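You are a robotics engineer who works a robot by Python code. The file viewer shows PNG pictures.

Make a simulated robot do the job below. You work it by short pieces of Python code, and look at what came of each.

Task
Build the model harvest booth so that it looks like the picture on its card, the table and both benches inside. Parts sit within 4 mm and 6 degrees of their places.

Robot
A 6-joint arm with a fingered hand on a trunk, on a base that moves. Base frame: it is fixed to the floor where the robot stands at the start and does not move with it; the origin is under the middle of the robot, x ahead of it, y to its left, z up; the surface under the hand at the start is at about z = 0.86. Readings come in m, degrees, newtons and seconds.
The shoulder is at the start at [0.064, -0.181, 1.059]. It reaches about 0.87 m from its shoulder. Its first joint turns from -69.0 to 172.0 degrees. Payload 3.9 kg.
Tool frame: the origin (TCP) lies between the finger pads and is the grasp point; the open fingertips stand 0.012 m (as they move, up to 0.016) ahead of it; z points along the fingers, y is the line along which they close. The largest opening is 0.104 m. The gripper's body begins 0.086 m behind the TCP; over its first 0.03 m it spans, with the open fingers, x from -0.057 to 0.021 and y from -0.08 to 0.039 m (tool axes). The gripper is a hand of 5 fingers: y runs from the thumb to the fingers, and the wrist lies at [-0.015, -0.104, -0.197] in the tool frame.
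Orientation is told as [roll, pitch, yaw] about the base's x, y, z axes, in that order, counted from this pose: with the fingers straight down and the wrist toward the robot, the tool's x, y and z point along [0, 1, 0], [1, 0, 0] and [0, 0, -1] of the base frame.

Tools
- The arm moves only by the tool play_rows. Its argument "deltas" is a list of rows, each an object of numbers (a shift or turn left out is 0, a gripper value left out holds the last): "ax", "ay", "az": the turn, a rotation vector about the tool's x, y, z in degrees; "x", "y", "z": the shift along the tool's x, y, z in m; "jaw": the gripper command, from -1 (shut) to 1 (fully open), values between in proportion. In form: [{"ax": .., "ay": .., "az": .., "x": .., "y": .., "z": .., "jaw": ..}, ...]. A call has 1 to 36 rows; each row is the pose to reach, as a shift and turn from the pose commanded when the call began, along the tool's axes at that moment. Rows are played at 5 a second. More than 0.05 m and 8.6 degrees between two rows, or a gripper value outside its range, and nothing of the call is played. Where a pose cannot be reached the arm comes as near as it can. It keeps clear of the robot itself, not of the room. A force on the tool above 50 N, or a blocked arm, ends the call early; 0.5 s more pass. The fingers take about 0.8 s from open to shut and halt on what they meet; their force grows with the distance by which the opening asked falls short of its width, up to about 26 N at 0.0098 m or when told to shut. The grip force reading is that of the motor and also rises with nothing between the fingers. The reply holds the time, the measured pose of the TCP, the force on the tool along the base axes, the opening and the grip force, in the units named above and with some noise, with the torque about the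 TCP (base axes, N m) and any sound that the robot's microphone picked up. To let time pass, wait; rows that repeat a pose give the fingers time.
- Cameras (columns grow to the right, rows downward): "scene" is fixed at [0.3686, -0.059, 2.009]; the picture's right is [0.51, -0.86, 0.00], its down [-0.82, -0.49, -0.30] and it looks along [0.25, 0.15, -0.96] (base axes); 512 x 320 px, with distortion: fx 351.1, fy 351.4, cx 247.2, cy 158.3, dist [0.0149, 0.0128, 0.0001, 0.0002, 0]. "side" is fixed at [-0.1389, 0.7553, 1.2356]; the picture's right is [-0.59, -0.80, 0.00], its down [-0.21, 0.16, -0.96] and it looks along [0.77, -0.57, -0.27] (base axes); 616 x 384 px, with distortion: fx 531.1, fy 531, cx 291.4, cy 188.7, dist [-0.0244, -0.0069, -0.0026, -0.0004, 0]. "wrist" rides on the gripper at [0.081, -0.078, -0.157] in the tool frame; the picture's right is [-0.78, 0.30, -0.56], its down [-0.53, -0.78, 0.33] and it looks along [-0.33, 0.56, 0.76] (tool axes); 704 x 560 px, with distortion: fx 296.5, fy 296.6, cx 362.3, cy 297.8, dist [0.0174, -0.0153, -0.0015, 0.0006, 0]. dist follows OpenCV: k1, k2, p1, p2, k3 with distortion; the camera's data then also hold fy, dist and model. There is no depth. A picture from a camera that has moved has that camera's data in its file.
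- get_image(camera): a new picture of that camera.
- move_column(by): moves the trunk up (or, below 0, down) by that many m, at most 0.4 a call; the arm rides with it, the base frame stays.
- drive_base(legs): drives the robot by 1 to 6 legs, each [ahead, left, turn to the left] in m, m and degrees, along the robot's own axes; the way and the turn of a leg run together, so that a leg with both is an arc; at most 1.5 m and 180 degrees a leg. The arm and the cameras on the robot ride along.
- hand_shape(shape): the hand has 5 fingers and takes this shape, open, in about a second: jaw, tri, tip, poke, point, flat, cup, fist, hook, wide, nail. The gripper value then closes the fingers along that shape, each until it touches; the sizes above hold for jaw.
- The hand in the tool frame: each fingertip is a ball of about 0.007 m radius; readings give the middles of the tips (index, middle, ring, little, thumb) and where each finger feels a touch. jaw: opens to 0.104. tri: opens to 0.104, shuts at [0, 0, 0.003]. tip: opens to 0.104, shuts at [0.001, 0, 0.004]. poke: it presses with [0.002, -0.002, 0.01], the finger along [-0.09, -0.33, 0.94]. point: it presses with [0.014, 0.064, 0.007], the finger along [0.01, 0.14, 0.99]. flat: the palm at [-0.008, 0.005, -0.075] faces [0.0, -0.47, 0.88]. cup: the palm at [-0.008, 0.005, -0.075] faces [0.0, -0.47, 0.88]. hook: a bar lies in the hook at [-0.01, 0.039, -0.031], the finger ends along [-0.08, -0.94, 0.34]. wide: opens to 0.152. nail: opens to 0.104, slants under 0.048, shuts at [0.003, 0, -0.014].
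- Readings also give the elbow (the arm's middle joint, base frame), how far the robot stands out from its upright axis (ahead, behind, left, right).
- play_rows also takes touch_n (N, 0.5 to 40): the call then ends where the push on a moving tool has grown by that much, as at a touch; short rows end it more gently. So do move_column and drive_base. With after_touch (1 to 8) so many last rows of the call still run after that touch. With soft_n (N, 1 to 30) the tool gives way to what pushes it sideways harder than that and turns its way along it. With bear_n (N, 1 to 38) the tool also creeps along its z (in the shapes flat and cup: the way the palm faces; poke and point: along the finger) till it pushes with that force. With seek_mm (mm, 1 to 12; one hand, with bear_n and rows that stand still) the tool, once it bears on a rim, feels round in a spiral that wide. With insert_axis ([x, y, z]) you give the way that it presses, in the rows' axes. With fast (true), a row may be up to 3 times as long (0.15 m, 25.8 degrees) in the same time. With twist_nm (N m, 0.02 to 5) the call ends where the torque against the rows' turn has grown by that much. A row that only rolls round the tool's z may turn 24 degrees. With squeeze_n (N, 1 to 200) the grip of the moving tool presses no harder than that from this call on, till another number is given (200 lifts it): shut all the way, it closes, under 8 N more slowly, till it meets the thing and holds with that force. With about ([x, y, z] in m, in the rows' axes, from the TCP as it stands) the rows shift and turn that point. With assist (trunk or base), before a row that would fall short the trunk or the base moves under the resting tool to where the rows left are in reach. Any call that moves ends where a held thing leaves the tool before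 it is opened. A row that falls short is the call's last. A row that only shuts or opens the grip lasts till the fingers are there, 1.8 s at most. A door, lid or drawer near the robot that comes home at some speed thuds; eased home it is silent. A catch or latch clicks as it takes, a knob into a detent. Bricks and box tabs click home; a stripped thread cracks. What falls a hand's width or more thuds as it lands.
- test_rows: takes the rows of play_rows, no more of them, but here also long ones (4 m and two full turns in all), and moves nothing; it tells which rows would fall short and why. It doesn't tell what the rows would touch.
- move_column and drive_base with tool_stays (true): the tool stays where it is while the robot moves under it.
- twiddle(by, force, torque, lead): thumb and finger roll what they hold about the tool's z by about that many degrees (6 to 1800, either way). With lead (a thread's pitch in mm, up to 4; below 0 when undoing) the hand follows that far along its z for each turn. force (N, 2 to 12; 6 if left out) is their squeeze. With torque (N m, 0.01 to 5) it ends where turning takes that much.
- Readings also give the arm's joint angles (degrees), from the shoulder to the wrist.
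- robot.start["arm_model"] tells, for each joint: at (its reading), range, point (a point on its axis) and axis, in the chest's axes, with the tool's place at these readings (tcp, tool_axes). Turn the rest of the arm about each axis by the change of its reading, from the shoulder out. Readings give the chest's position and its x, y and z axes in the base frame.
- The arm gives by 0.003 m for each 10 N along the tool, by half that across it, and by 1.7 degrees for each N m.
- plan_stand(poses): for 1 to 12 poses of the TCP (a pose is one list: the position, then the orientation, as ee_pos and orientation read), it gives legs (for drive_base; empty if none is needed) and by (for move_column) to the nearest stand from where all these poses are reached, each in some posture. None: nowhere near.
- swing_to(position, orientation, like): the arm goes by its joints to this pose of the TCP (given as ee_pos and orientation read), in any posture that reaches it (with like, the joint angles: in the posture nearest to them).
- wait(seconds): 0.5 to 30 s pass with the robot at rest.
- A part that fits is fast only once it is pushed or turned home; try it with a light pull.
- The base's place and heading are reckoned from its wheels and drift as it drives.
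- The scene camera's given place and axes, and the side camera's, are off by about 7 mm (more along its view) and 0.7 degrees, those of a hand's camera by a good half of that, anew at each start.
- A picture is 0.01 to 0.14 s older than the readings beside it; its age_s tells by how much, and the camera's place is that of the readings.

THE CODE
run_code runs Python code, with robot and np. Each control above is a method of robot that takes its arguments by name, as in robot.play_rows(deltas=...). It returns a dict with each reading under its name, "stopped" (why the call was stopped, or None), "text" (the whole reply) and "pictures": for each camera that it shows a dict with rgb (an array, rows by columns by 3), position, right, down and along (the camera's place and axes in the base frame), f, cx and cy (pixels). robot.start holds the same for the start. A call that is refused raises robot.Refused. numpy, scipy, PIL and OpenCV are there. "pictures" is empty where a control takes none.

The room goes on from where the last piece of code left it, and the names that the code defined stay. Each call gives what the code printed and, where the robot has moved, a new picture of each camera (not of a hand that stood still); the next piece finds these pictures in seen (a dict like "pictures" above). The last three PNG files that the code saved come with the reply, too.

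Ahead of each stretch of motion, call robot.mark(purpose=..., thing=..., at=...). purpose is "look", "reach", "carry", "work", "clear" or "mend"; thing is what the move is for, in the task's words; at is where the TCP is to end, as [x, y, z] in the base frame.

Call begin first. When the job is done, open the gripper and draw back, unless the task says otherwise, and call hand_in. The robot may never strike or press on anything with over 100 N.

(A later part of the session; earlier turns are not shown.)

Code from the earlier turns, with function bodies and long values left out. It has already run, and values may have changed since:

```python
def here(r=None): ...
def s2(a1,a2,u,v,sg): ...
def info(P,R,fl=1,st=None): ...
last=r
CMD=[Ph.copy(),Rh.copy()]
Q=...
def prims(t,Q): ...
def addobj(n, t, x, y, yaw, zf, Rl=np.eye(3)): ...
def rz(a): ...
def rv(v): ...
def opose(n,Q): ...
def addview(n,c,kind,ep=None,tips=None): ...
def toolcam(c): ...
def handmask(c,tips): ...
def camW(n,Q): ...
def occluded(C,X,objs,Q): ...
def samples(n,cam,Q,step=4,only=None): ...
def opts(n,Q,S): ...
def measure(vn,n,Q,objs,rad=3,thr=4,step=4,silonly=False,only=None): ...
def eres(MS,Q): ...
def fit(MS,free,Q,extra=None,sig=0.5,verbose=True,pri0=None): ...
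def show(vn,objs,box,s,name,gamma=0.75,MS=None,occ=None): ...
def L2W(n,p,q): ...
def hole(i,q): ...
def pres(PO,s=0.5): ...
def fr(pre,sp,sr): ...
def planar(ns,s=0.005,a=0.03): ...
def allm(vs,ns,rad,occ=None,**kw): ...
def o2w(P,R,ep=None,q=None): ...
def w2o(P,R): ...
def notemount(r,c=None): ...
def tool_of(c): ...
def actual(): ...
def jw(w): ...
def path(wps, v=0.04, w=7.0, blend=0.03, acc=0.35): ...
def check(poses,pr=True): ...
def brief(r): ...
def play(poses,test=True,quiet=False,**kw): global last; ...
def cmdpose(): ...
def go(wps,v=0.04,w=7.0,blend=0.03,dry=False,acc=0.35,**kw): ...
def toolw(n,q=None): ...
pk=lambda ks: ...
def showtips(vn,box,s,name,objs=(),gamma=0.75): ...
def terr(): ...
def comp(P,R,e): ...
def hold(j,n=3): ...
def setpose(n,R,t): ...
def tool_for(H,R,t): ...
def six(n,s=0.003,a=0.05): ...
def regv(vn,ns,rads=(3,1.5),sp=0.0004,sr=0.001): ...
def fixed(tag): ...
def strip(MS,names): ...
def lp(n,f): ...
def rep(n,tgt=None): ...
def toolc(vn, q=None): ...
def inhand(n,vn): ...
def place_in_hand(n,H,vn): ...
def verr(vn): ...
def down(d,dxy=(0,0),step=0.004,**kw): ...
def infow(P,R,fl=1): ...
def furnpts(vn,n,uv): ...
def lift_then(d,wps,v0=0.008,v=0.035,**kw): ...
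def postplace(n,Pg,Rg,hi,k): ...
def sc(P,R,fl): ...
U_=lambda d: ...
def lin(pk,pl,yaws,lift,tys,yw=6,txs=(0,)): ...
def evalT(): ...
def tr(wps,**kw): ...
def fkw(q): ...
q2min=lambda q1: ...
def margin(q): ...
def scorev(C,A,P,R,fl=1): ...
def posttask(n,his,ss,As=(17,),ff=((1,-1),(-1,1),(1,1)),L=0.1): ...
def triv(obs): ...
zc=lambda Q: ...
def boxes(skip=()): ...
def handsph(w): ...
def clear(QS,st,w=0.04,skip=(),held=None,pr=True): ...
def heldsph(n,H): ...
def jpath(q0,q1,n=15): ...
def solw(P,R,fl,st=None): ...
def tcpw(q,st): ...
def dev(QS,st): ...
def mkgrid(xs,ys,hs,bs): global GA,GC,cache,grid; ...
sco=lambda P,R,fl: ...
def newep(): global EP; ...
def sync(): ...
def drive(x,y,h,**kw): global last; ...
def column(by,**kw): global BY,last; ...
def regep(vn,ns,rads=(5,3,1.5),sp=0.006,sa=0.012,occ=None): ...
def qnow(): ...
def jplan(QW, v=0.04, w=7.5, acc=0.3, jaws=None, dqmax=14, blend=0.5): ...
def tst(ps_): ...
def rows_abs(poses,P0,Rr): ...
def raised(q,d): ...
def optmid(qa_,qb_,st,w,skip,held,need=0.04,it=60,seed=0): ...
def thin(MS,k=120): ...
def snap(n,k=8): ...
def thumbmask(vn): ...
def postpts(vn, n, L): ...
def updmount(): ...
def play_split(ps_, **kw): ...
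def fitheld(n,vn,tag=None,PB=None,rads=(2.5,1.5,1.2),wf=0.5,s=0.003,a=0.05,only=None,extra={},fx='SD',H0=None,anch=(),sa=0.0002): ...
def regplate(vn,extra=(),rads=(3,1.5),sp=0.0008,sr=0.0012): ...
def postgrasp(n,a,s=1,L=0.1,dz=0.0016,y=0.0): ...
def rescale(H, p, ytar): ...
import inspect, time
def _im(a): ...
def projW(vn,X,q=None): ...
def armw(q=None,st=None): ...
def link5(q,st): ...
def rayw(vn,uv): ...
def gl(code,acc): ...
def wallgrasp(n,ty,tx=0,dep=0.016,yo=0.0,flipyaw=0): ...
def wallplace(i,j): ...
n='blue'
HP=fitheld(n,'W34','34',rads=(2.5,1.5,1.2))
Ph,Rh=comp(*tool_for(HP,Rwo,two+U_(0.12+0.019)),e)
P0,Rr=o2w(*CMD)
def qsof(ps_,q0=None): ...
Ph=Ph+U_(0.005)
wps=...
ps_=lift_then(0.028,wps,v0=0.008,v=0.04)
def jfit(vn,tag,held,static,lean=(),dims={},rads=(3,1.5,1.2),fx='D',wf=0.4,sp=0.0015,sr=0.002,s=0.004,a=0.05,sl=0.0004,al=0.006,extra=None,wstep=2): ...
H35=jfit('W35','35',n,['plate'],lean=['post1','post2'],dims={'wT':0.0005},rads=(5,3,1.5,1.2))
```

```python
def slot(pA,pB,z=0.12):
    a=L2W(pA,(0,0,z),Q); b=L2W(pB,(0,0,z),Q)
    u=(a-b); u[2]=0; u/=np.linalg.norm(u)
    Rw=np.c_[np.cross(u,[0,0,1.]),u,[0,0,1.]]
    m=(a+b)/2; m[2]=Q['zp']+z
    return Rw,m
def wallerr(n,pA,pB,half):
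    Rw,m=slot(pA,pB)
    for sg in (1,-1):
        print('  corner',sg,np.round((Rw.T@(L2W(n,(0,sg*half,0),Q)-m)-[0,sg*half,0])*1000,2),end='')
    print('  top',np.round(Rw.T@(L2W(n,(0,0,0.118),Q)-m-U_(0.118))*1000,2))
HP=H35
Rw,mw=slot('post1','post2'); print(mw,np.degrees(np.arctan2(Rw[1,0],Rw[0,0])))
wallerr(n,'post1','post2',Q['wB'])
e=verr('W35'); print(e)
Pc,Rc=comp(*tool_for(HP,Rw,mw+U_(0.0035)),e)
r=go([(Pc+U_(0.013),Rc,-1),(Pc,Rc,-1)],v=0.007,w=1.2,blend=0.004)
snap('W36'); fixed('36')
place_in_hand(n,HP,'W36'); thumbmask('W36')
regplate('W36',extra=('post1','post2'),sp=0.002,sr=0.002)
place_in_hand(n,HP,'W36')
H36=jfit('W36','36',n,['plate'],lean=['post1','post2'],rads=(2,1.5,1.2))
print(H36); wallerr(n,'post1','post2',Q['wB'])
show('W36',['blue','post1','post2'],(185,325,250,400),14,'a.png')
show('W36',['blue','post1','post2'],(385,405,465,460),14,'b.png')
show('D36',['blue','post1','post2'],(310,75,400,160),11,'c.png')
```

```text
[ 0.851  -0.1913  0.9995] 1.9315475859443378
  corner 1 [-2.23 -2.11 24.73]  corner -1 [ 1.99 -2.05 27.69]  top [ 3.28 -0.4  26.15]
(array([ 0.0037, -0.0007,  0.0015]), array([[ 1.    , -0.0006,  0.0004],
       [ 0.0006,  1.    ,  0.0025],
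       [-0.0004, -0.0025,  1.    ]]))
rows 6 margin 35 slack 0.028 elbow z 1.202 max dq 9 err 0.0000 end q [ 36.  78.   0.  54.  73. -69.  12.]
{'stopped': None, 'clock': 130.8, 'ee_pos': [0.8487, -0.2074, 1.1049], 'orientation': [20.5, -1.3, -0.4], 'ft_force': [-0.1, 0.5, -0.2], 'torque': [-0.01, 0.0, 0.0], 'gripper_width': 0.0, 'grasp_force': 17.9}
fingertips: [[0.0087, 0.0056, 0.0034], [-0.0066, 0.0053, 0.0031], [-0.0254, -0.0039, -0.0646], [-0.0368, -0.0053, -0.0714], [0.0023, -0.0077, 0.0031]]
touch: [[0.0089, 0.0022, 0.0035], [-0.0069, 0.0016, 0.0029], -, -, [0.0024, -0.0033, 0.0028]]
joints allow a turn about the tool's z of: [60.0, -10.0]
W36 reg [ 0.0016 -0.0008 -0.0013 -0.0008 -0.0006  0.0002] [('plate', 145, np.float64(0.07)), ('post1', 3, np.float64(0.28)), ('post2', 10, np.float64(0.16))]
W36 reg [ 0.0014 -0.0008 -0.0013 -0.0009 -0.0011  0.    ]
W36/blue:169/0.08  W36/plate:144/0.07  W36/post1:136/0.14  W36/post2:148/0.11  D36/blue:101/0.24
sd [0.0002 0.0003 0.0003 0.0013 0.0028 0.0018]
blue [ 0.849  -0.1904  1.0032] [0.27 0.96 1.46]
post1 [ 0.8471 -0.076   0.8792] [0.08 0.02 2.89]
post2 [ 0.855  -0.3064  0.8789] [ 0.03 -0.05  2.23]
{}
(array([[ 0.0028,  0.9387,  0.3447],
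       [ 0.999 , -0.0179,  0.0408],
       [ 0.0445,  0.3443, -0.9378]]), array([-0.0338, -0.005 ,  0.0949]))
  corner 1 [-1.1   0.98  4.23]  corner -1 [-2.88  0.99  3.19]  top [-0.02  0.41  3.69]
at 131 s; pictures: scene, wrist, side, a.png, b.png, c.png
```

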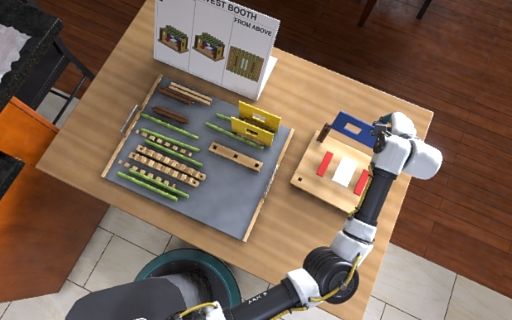

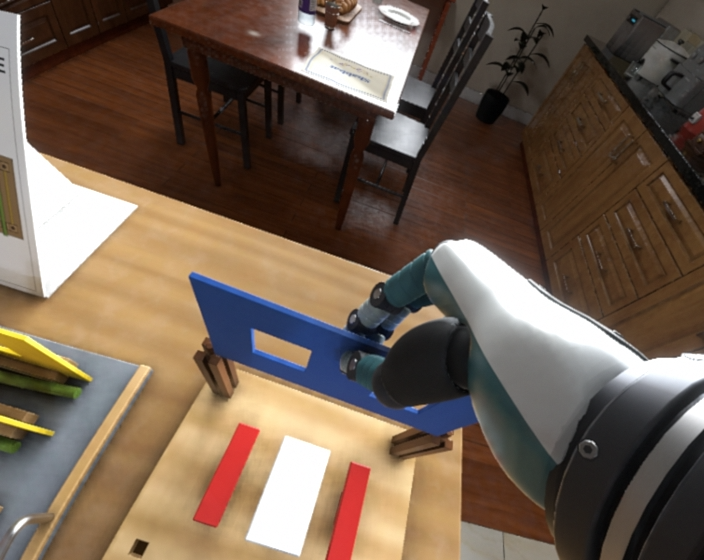

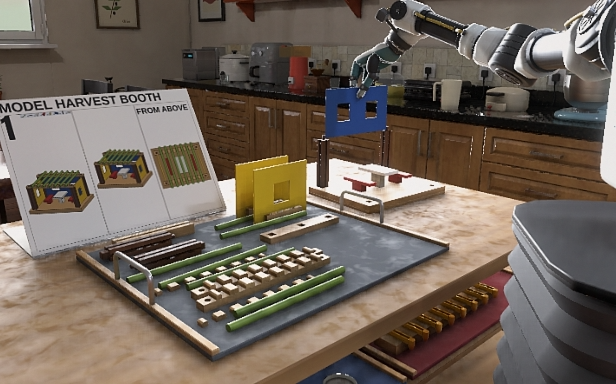

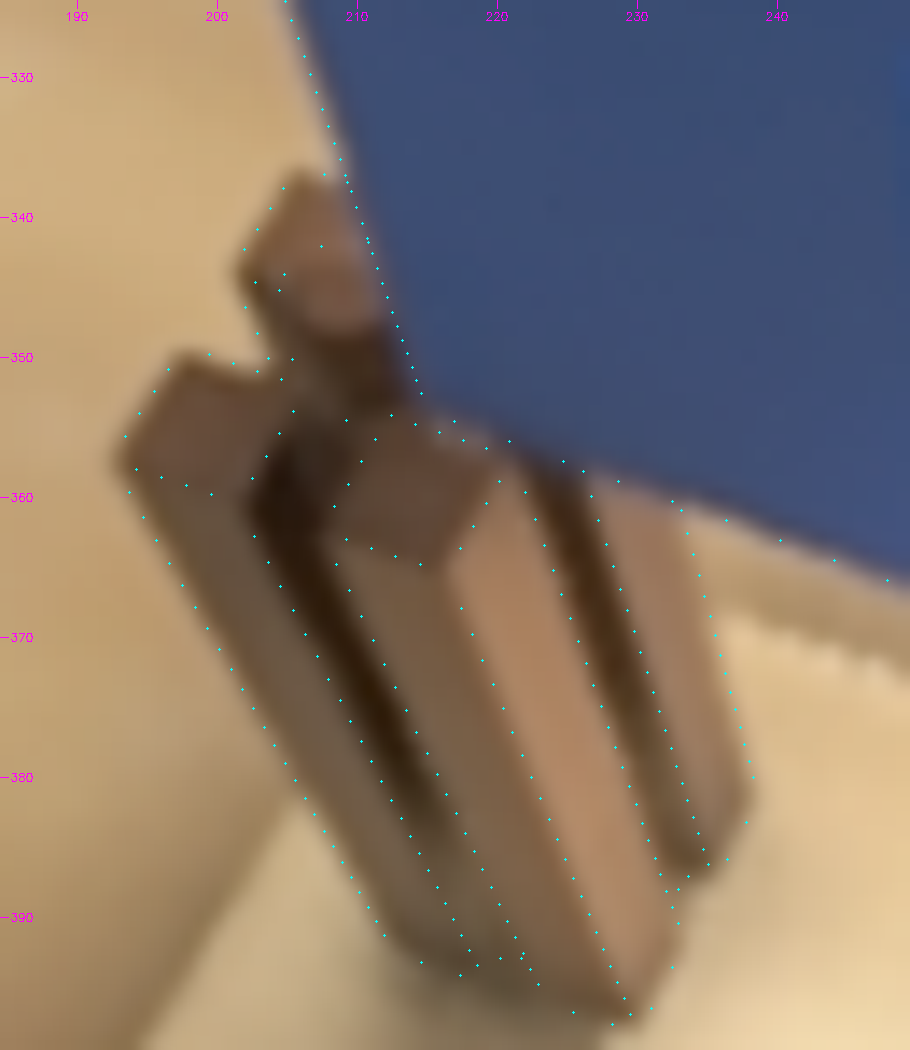

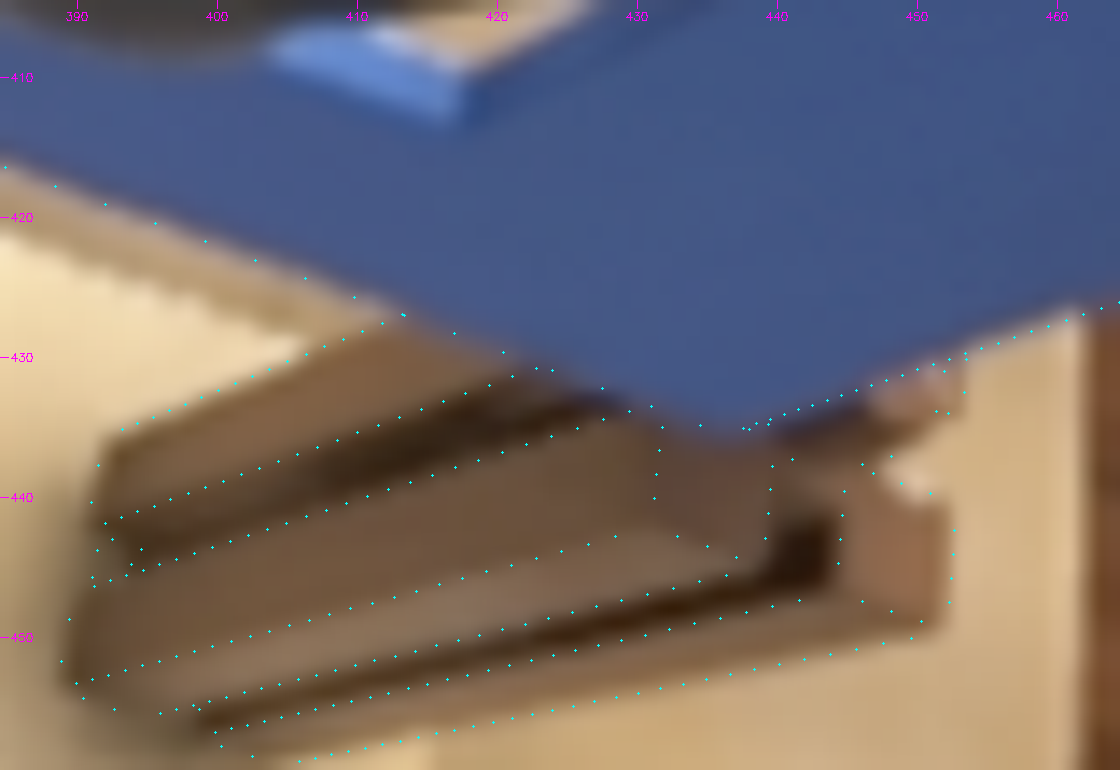

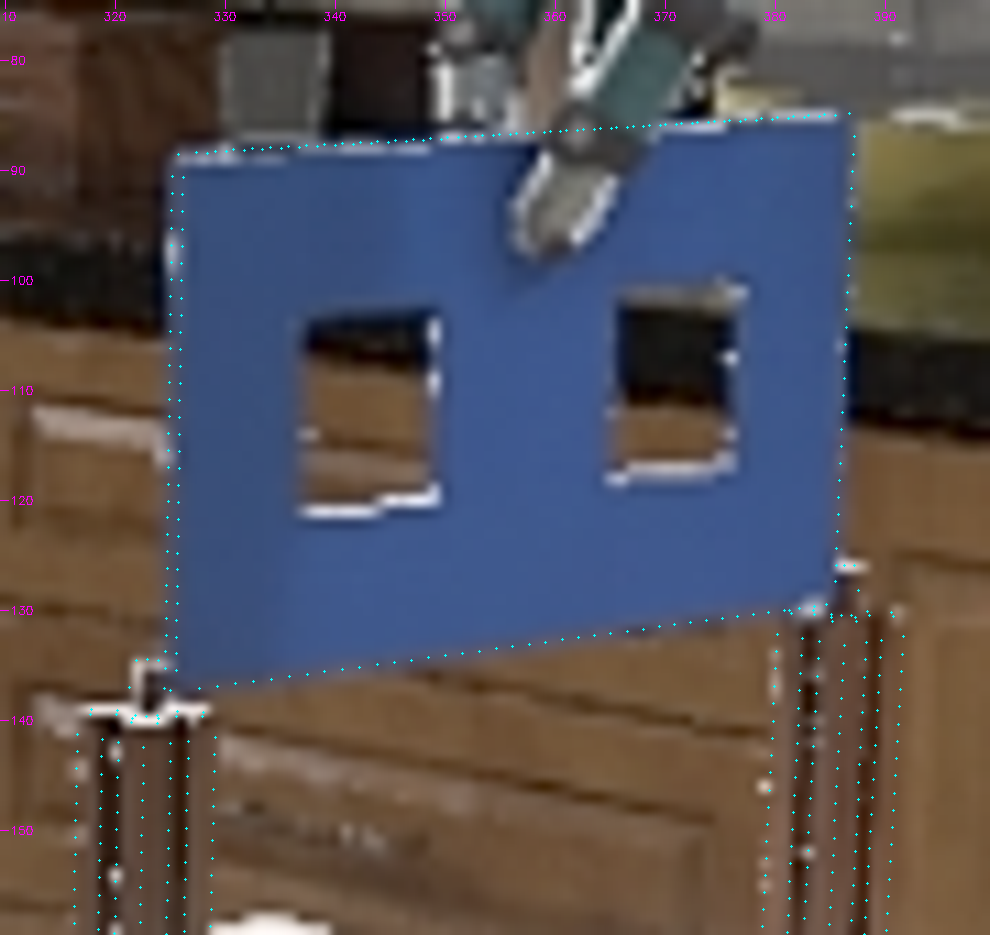

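```python
def wallstep(tag,pA,pB,half,others=(),boxes=None,rads=(2,1.5,1.2),fx='D'):
    global HP
    vn='W'+tag
    snap(vn); fixed(tag)
    place_in_hand(n,HP,vn); thumbmask(vn)
    regplate(vn,extra=(pA,pB),sp=0.002,sr=0.002)
    place_in_hand(n,HP,vn)
    HP=jfit(vn,tag,n,['plate']+list(others),lean=[pA,pB],rads=rads,fx=fx)
    print(np.round(HP[0],4).tolist(),HP[1]); wallerr(n,pA,pB,half)
    if boxes:
        for b_,f_ in zip(boxes,'abc'): show(b_[0]+tag,[n,pA,pB],b_[1],b_[2],f_+'.png')
HP=H36
Rw,mw=slot('post1','post2')
e=verr('W36'); print(e)
Pc,Rc=comp(*tool_for(HP,Rw,mw+U_(0.0025)),e)
r=go([(Pc,Rc,-1)],v=0.002,w=0.5)
BX=[('W',(185,325,250,400),14),('W',(385,405,465,460),14)]
wallstep('37','post1','post2',Q['wB'],boxes=BX)
```

```text
(array([ 0.0032, -0.0004,  0.0014]), array([[ 1.    , -0.0026,  0.0002],
       [ 0.0026,  1.    , -0.0011],
       [-0.0002,  0.0011,  1.    ]]))
rows 5 margin 46 slack 0.045 elbow z 1.203 max dq 4 err 0.0000 end q [ 31.  80.   0.  55.  77. -66.  12.]
{'stopped': None, 'clock': 132.1, 'ee_pos': [0.846, -0.2082, 1.1037], 'orientation': [20.3, -2.0, -0.3], 'ft_force': [0.0, 0.5, -1.8], 'torque': [0.01, 0.03, -0.04], 'gripper_width': 0.0, 'grasp_force': 17.9}
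fingertips: [[0.0087, 0.0056, 0.0034], [-0.0066, 0.0053, 0.0031], [-0.0254, -0.0039, -0.0646], [-0.0368, -0.0053, -0.0714], [0.0023, -0.0077, 0.0031]]
touch: [[0.0084, 0.0016, 0.0043], [-0.0067, 0.0023, 0.0025], -, -, [0.0023, -0.0022, 0.0031]]
joints allow a turn about the tool's z of: [60.0, -10.0]
W37 reg [ 0.0008  0.0001 -0.0014 -0.0003  0.0003 -0.0015] [('plate', 143, np.float64(0.07)), ('post1', 5, np.float64(0.29)), ('post2', 11, np.float64(0.14))]
W37 reg [ 0.0006  0.0001 -0.0014 -0.0003 -0.0002 -0.0016]
W37/blue:170/0.07  W37/plate:142/0.07  W37/post1:145/0.15  W37/post2:156/0.12  D37/blue:100/0.21
sd [0.0002 0.0003 0.0003 0.0013 0.0027 0.0018]
blue [ 0.8503 -0.1915  1.0026] [0.01 0.38 1.43]
post1 [ 0.8472 -0.0758  0.8791] [ 0.1  -0.07  3.  ]
post2 [ 0.8551 -0.3065  0.8788] [ 0.03 -0.13  2.22]
{}
[[0.0012, 0.938, 0.3467], [0.999, -0.0167, 0.0416], [0.0448, 0.3463, -0.9371]] [-0.0338 -0.005   0.0951]
  corner 1 [ 0.31 -0.16  3.14]  corner -1 [-1.59 -0.15  3.1 ]  top [ 0.14 -0.19  3.12]
at 132 s; pictures: scene, wrist, side, a.png, b.png
```

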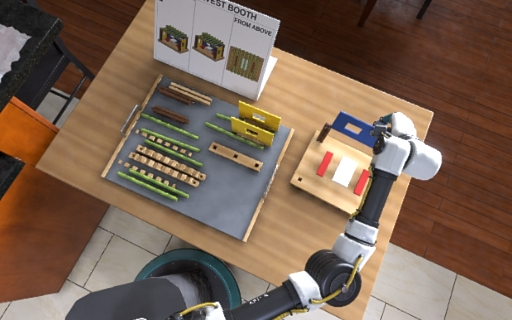

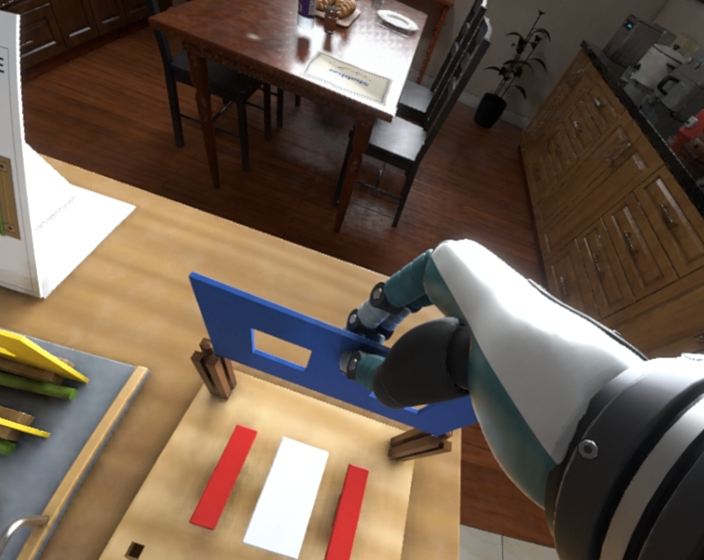

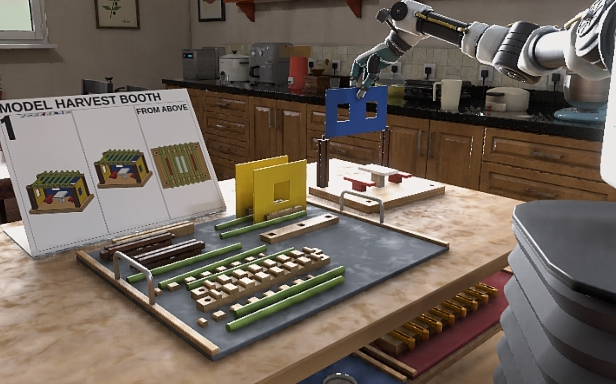

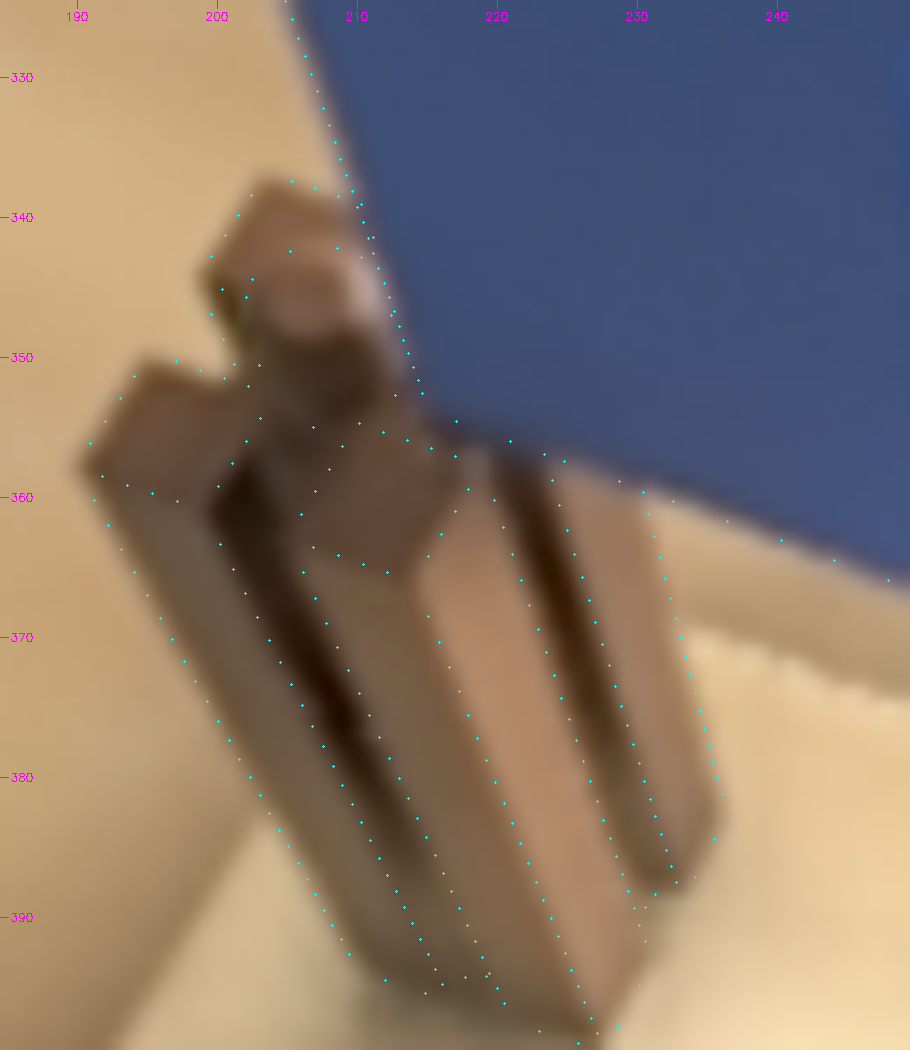

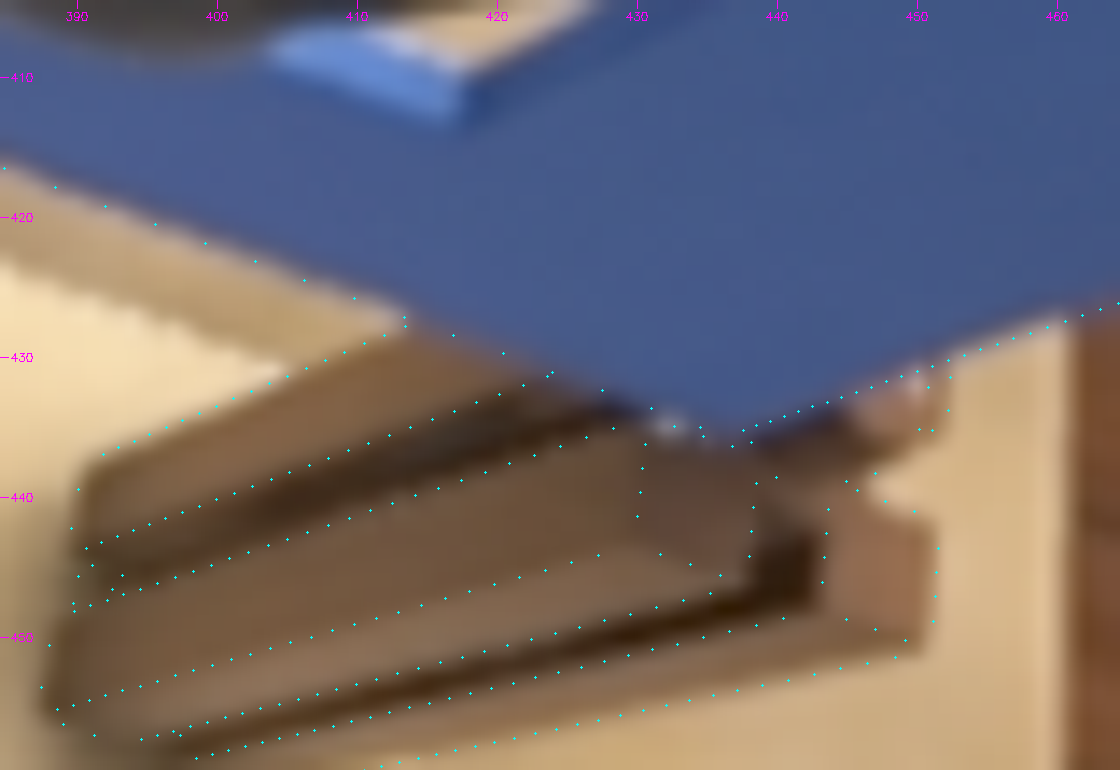

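```python
Rw,mw=slot('post1','post2')
e=verr('W37'); print(e)
Pc,Rc=comp(*tool_for(HP,Rw,mw+U_(0.002)),e)
r=go([(Pc,Rc,-1)],v=0.002,w=0.5)
wallstep('38','post1','post2',Q['wB'],boxes=BX)
print(last['joint angles'])
```

```text
(array([ 0.0031, -0.0008,  0.0021]), array([[ 1.    ,  0.0047,  0.006 ],
       [-0.0047,  1.    , -0.0032],
       [-0.006 ,  0.0031,  1.    ]]))
rows 3 margin 49 slack 0.048 elbow z 1.208 max dq 3 err 0.0000 end q [ 29.  80.   0.  56.  79. -65.  12.]
{'stopped': None, 'clock': 132.9, 'ee_pos': [0.8478, -0.2079, 1.1024], 'orientation': [20.2, -2.5, 0.3], 'ft_force': [-0.3, -0.4, -0.7], 'torque': [0.01, 0.02, 0.0], 'gripper_width': 0.0, 'grasp_force': 17.7}
fingertips: [[0.0087, 0.0056, 0.0034], [-0.0066, 0.0053, 0.0031], [-0.0254, -0.0039, -0.0646], [-0.0368, -0.0053, -0.0714], [0.0023, -0.0077, 0.0031]]
touch: [[0.0095, 0.0017, 0.004], [-0.0072, 0.0018, 0.0032], -, -, [0.0022, -0.003, 0.0029]]
joints allow a turn about the tool's z of: [70.0, -10.0]
W38 reg [ 0.0014  0.0013  0.0003  0.0005 -0.0006 -0.0013] [('plate', 141, np.float64(0.07)), ('post1', 5, np.float64(0.37)), ('post2', 11, np.float64(0.24))]
W38 reg [ 0.0012  0.0011  0.0003  0.001  -0.0011 -0.0013]
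W38/blue:170/0.06  W38/plate:139/0.07  W38/post1:149/0.15  W38/post2:166/0.12  D38/blue:98/0.24
sd [0.0002 0.0003 0.0003 0.0013 0.0028 0.0018]
blue [ 0.8516 -0.1916  1.0013] [-0.11 -0.12  1.98]
post1 [ 0.8473 -0.0758  0.879 ] [ 0.16 -0.06  2.88]
post2 [ 0.855  -0.3065  0.8787] [0.05 0.04 2.16]
{}
[[0.0013, 0.9381, 0.3463], [0.999, -0.0169, 0.042], [0.0453, 0.3459, -0.9372]] [-0.0338 -0.0051  0.095 ]
  corner 1 [ 0.42 -0.22  1.59]  corner -1 [ 0.49 -0.22  2.02]  top [0.22 0.01 1.8 ]
[24.7, 83.3, 0.0, 57.2, 83.2, -63.1, 13.6]
at 133 s; pictures: scene, wrist, side, a.png, b.png
```

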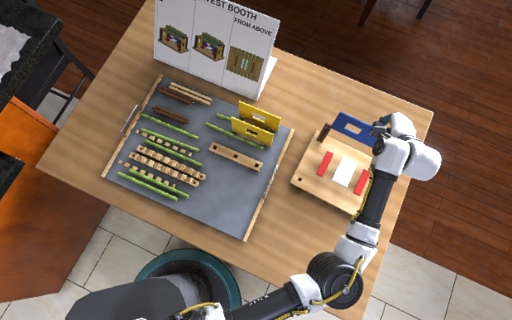

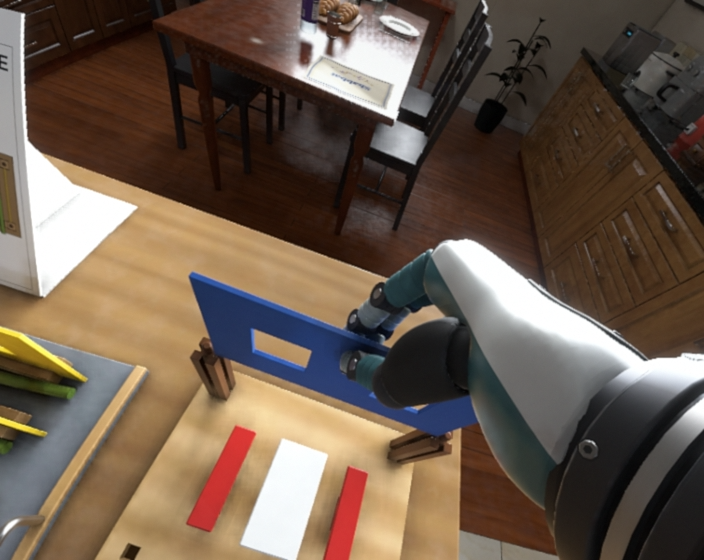

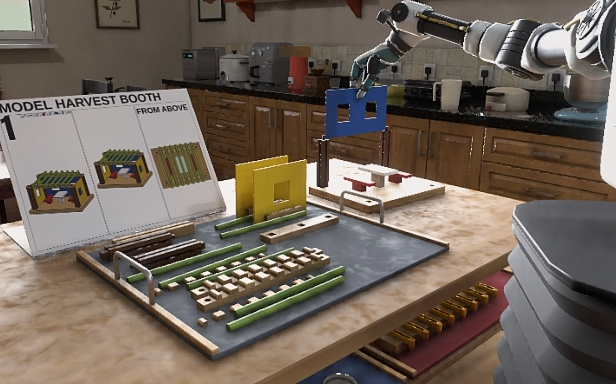

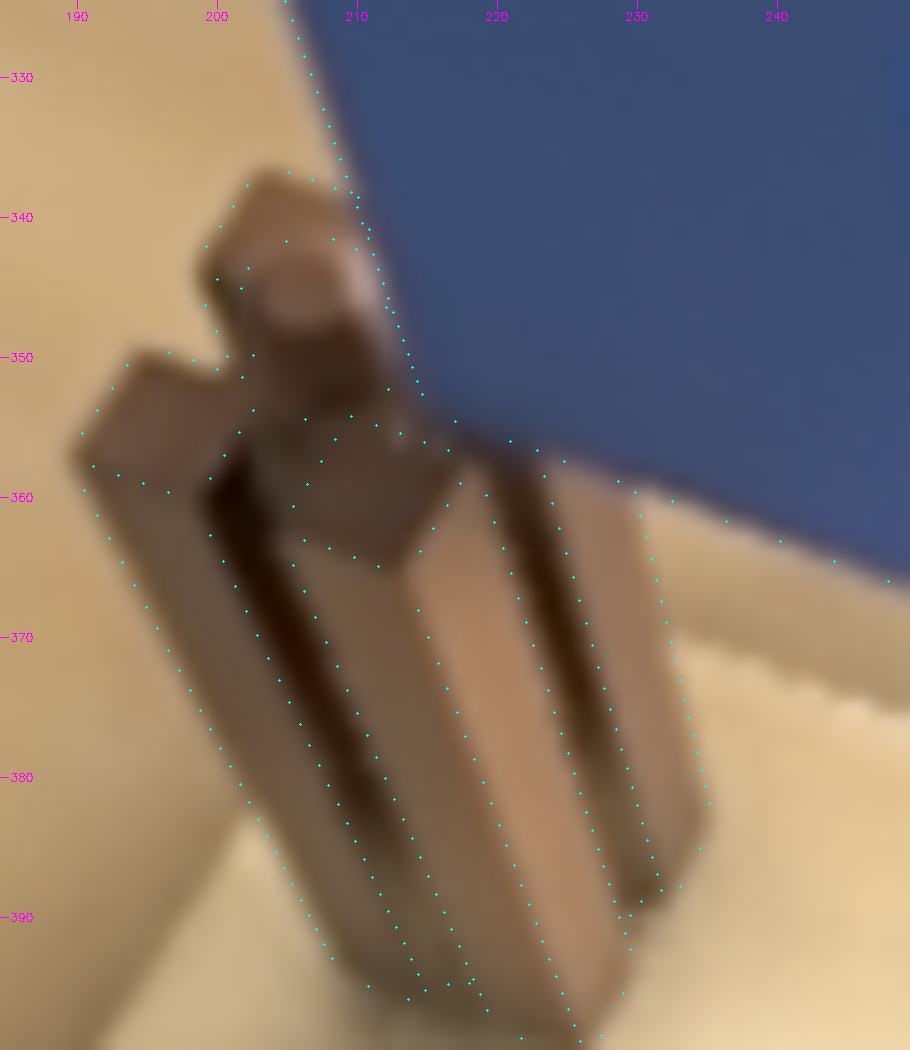

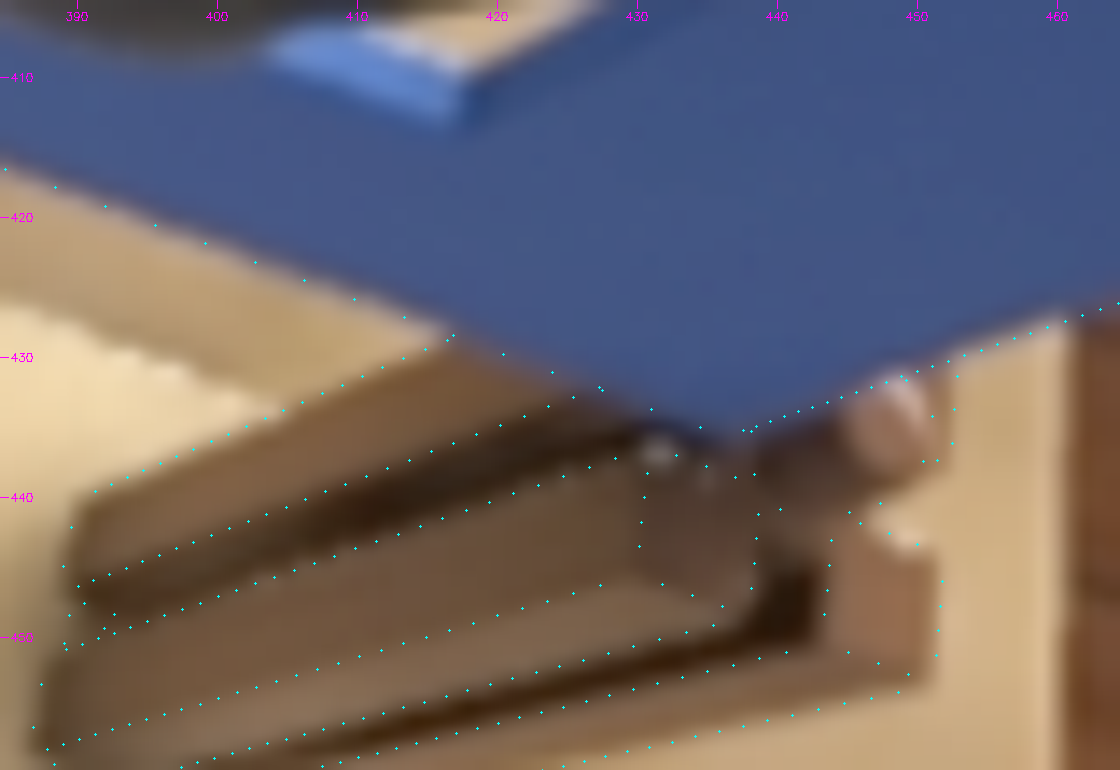

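```python
P0,Rr=o2w(*CMD)
ps_=[(*w2o(P0-U_(d),Rr),-1) for d in np.arange(0,0.125,0.005)]
QS=qsof(ps_,np.array(last['joint angles']))
for d,q in zip(np.arange(0,0.125,0.005),QS): print(round(d,3),np.round(q,1))
tst(ps_[1:])
cl=clear(QS,here(),0.004,skip=('blue',))
```

```text
0.0 [ 29.4  80.3   0.   55.6  78.9 -65.2  11.9]
0.005 [ 27.3  80.9   0.   55.8  80.5 -63.8  12.1]
0.01 [ 25.4  81.3   0.   56.   81.9 -62.5  12.1]
0.015 [ 23.6  81.7   0.   56.1  83.2 -61.2  12.2]
0.02 [ 22.   82.    0.   56.2  84.4 -60.1  12.2]
0.025 [ 20.5  82.3   0.   56.2  85.4 -59.   12.1]
0.03 [ 19.2  82.4   0.   56.3  86.3 -58.   12. ]
0.035 [ 18.1  82.5   0.   56.3  87.  -57.1  11.9]
0.04 [ 17.1  82.4   0.   56.2  87.6 -56.2  11.8]
0.045 [ 16.3  82.3   0.   56.2  88.  -55.5  11.6]
0.05 [ 15.6  82.1   0.   56.1  88.3 -54.9  11.4]
0.055 [ 15.1  81.9   0.   56.   88.5 -54.3  11.2]
0.06 [ 14.7  81.6   0.   55.9  88.6 -53.8  11. ]
0.065 [ 14.5  81.2   0.   55.7  88.6 -53.4  10.8]
0.07 [ 14.3  80.8   0.   55.5  88.5 -53.   10.5]
0.075 [ 14.2  80.3   0.   55.3  88.3 -52.6  10.2]
0.08 [ 14.2  79.8   0.   55.   88.1 -52.3   9.9]
0.085 [ 14.2  79.3   0.   54.8  87.9 -52.1   9.6]
0.09 [ 14.3  78.8   0.   54.5  87.6 -51.8   9.3]
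0.095 [ 14.5  78.2   0.   54.2  87.2 -51.6   8.9]
0.1 [ 14.7  77.6   0.   53.8  86.9 -51.4   8.5]
0.105 [ 15.   77.    0.   53.4  86.5 -51.2   8.1]
0.11 [ 15.3  76.4   0.   53.   86.1 -51.1   7.7]
0.115 [ 15.6  75.8   0.   52.5  85.7 -51.    7.2]
0.12 [ 16.   75.1   0.   52.1  85.3 -50.8   6.7]
24 every row is in reach
  clear {'ring': (0.037, 'post2', 24)}
at 133 s; pictures: scene, wrist, side
```

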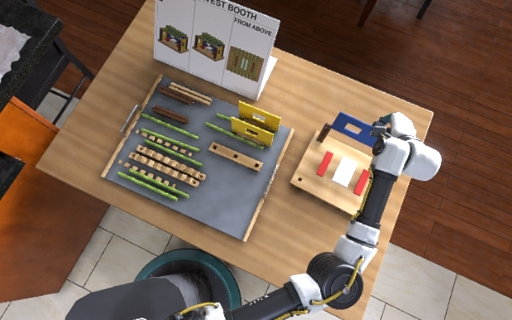

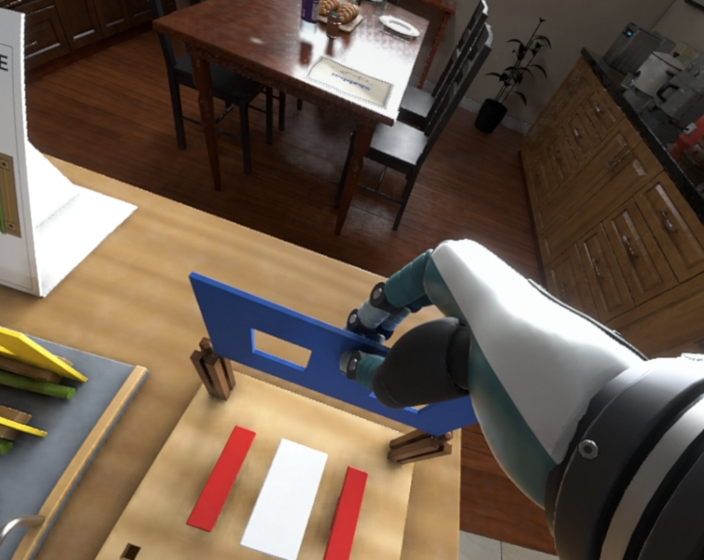

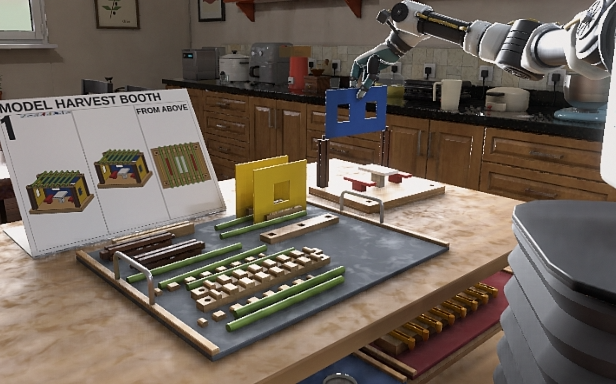

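```python
z0=last['ee_pos'][2]
r=down(0.014,dxy=(-0.0003,0.0001),step=0.002,touch_n=2.5)
print(last['stopped'], z0-last['ee_pos'][2], last['joint angles'])
wallstep('39','post1','post2',Q['wB'],boxes=[('W',(175,315,250,400),12),('W',(385,400,475,460),13)])
```

```text
{'stopped': None, 'clock': 134.7, 'ee_pos': [0.8475, -0.2079, 1.0889], 'orientation': [20.2, -2.5, 0.3], 'ft_force': [-0.3, 0.3, -0.1], 'torque': [-0.01, 0.01, 0.01], 'gripper_width': 0.0, 'grasp_force': 18.4}
fingertips: [[0.0087, 0.0056, 0.0034], [-0.0082, 0.0066, 0.0032], [-0.0254, -0.0039, -0.0646], [-0.0368, -0.0053, -0.0714], [0.0013, -0.008, 0.0032]]
touch: [[0.0088, 0.0025, 0.0036], [-0.0082, 0.0011, 0.0034], -, -, [0.0003, -0.0028, 0.0025]]
joints allow a turn about the tool's z of: [0.0, -10.0]
None 0.013500000000000068 [17.0, 85.8, 0.0, 57.7, 89.3, -58.0, 13.8]
W39 reg [ 0.0007  0.0007 -0.0004 -0.0003  0.0004 -0.0029] [('plate', 138, np.float64(0.07)), ('post1', 4, np.float64(0.13)), ('post2', 11, np.float64(0.38))]
W39 reg [ 0.0005  0.0005 -0.0004  0.     -0.0001 -0.0031]
W39/blue:162/0.06  W39/plate:138/0.07  W39/post1:153/0.14  W39/post2:163/0.11  D39/blue:93/0.33
sd [0.0002 0.0003 0.0003 0.0015 0.0031 0.0018]
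blue [ 0.8501 -0.1906  0.9868] [0.47 0.63 1.63]
post1 [ 0.8474 -0.0758  0.8789] [ 0.15 -0.11  2.97]
post2 [ 0.8548 -0.3066  0.8785] [ 0.03 -0.22  2.52]
{}
[[-0.0089, 0.9414, 0.337], [0.9984, -0.0103, 0.0552], [0.0554, 0.337, -0.9399]] [-0.0332 -0.0065  0.0954]
  corner 1 [ -0.33   0.76 -11.79]  corner -1 [ -0.85   0.77 -13.55]  top [  0.71  -0.2  -12.68]
at 135 s; pictures: scene, wrist, side, a.png, b.png
```

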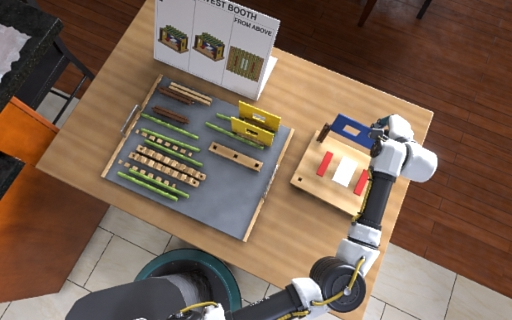

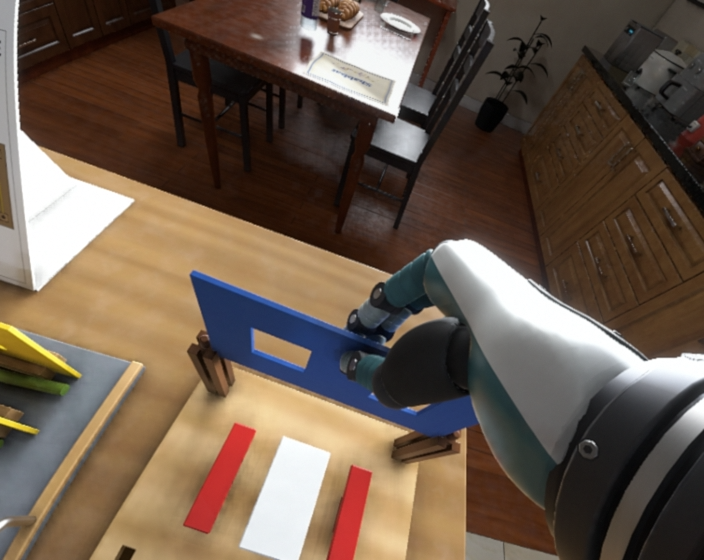

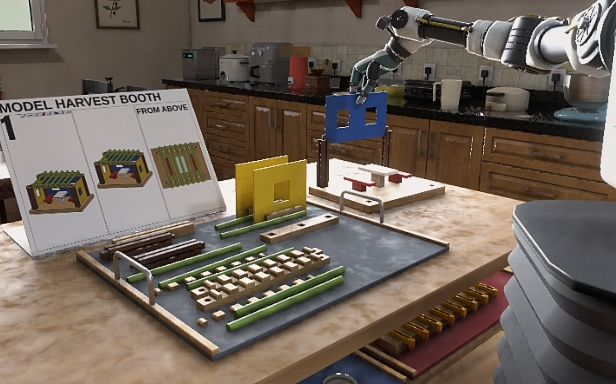

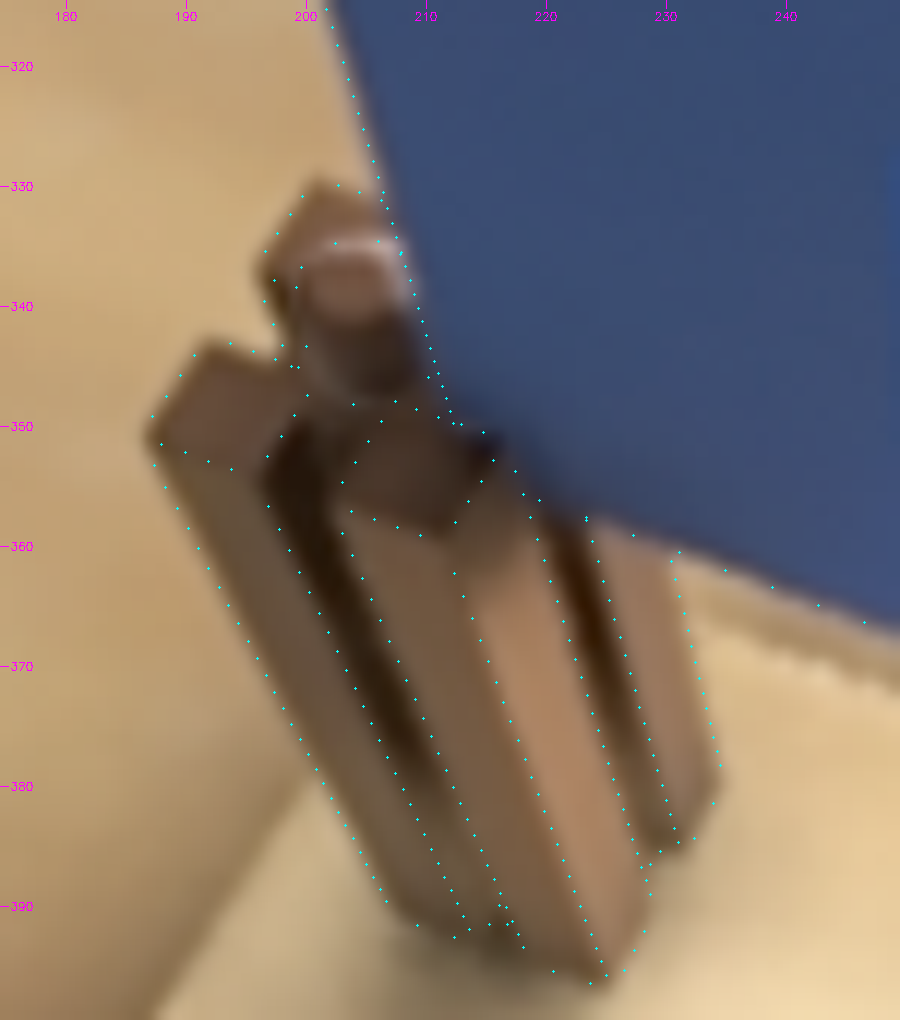

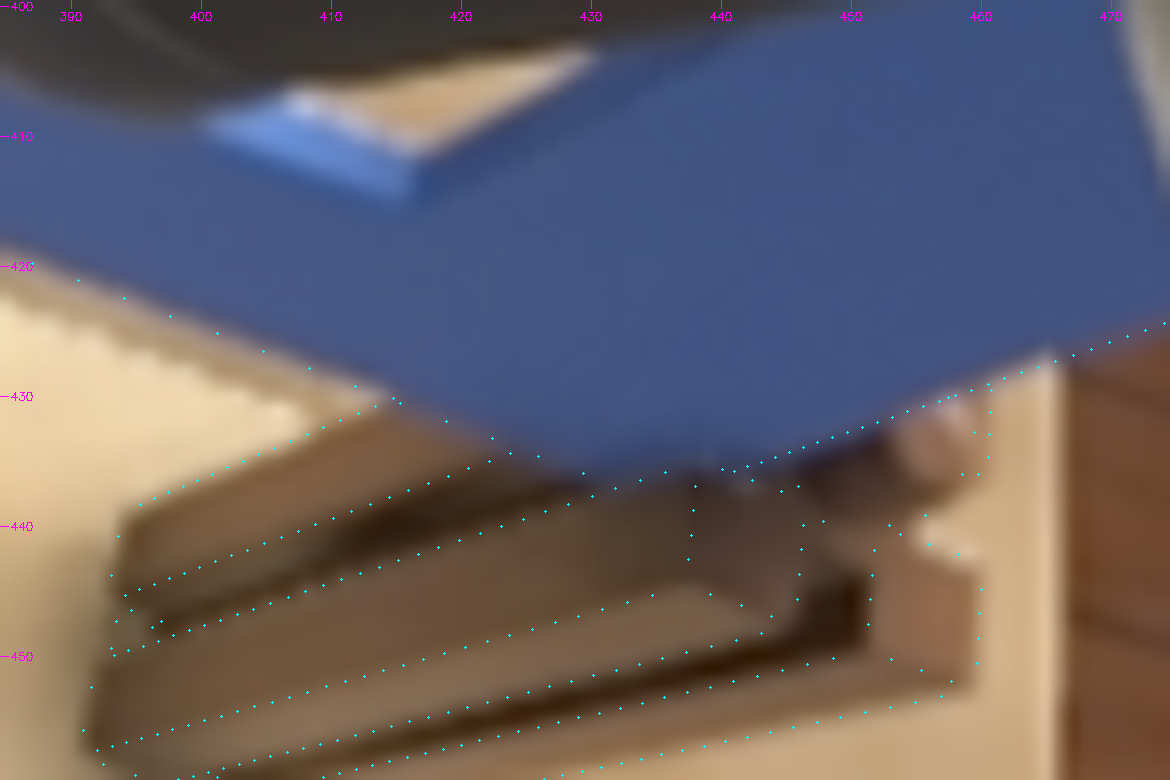

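```python
Rw,mw=slot('post1','post2')
e=verr('W39')
P1,R1_=comp(*tool_for(HP,Rw,mw-U_(0.04)),e)
P2,R2_=comp(*tool_for(HP,Rw,mw-U_(0.1225)),e)
print(o2w(*CMD)[0],P1,P2)
ps_=go([(P1,R1_,-1),(P2,R2_,-1)],v=0.005,w=0.5,blend=0.005,dry=True)
z0=last['ee_pos'][2]
r=play(ps_,touch_n=4)
print(last['stopped'], z0-last['ee_pos'][2], last['joint angles'])
wallstep('40','post1','post2',Q['wB'],boxes=[('W',(140,240,540,480),3),('D',(305,120,400,200),11)])
```

```text
[ 0.8484 -0.1917  1.0864] [ 0.8479 -0.1916  1.0591] [ 0.8479 -0.1916  0.9766]
rows 24 margin 52 slack 0.044 elbow z 1.173 max dq 5 err 0.0000 end q [ 13.  76.   0.  54.  87. -48.   7.]
{'stopped': "stopped in row 24: the force on the tool changed by as much as was asked; the commanded pose now lies on the row's line, as far along as the tool got", 'clock': 140.3, 'ee_pos': [0.8461, -0.2074, 0.9825], 'orientation': [19.5, -3.3, 0.7], 'ft_force': [-0.4, -0.9, 1.5], 'torque': [0.0, 0.02, 0.0], 'gripper_width': 0.0, 'grasp_force': 17.8}
fingertips: [[0.0087, 0.0056, 0.0034], [-0.0098, 0.0064, 0.0037], [-0.0254, -0.0039, -0.0646], [-0.0368, -0.0053, -0.0714], [-0.0006, -0.0079, 0.0028]]
touch: [[0.0089, 0.002, 0.0041], [-0.0099, 0.0007, 0.0032], -, -, [0.0005, -0.003, 0.0026]]
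joints allow a turn about the tool's z of: [70.0, -10.0]
stopped in row 24: the force on the tool changed by as much as was asked; the commanded pose now lies on the row's line, as far along as the tool got
stopped in row 24: the force on the tool changed by as much as was asked; the commanded pose now lies on the row's line, as far along as the tool got 0.10639999999999994 [8.0, 78.9, 0.0, 55.7, 90.9, -46.2, 8.9]
W40 reg [ 0.0002  0.0005 -0.0004  0.0004 -0.0001  0.    ] [('plate', 65, np.float64(0.05)), ('post1', 8, np.float64(0.27))]
W40 reg [ 0.0001  0.0004 -0.0003  0.0007 -0.0001  0.0003]
W40/blue:112/0.12  W40/plate:66/0.06  W40/post1:247/0.16  W40/post2:120/0.12  D40/blue:39/0.48
sd [0.0004 0.0003 0.0006 0.0025 0.0058 0.0023]
blue [ 0.8505 -0.1892  0.8801] [ 0.69 -0.21  2.27]
post1 [ 0.8475 -0.0756  0.8787] [ 0.02 -0.13  2.11]
post2 [ 0.8546 -0.3063  0.8785] [-0.26 -0.08  2.2 ]
{}
[[-0.0049, 0.9459, 0.3243], [0.9984, -0.0134, 0.0542], [0.0556, 0.324, -0.9444]] [-0.0318 -0.0066  0.0962]
  corner 1 [  -1.2     1.57 -118.08]  corner -1 [   0.61    1.59 -120.68]  top [  -0.71    0.16 -119.39]
at 140 s; pictures: scene, wrist, side, a.png, b.png
```

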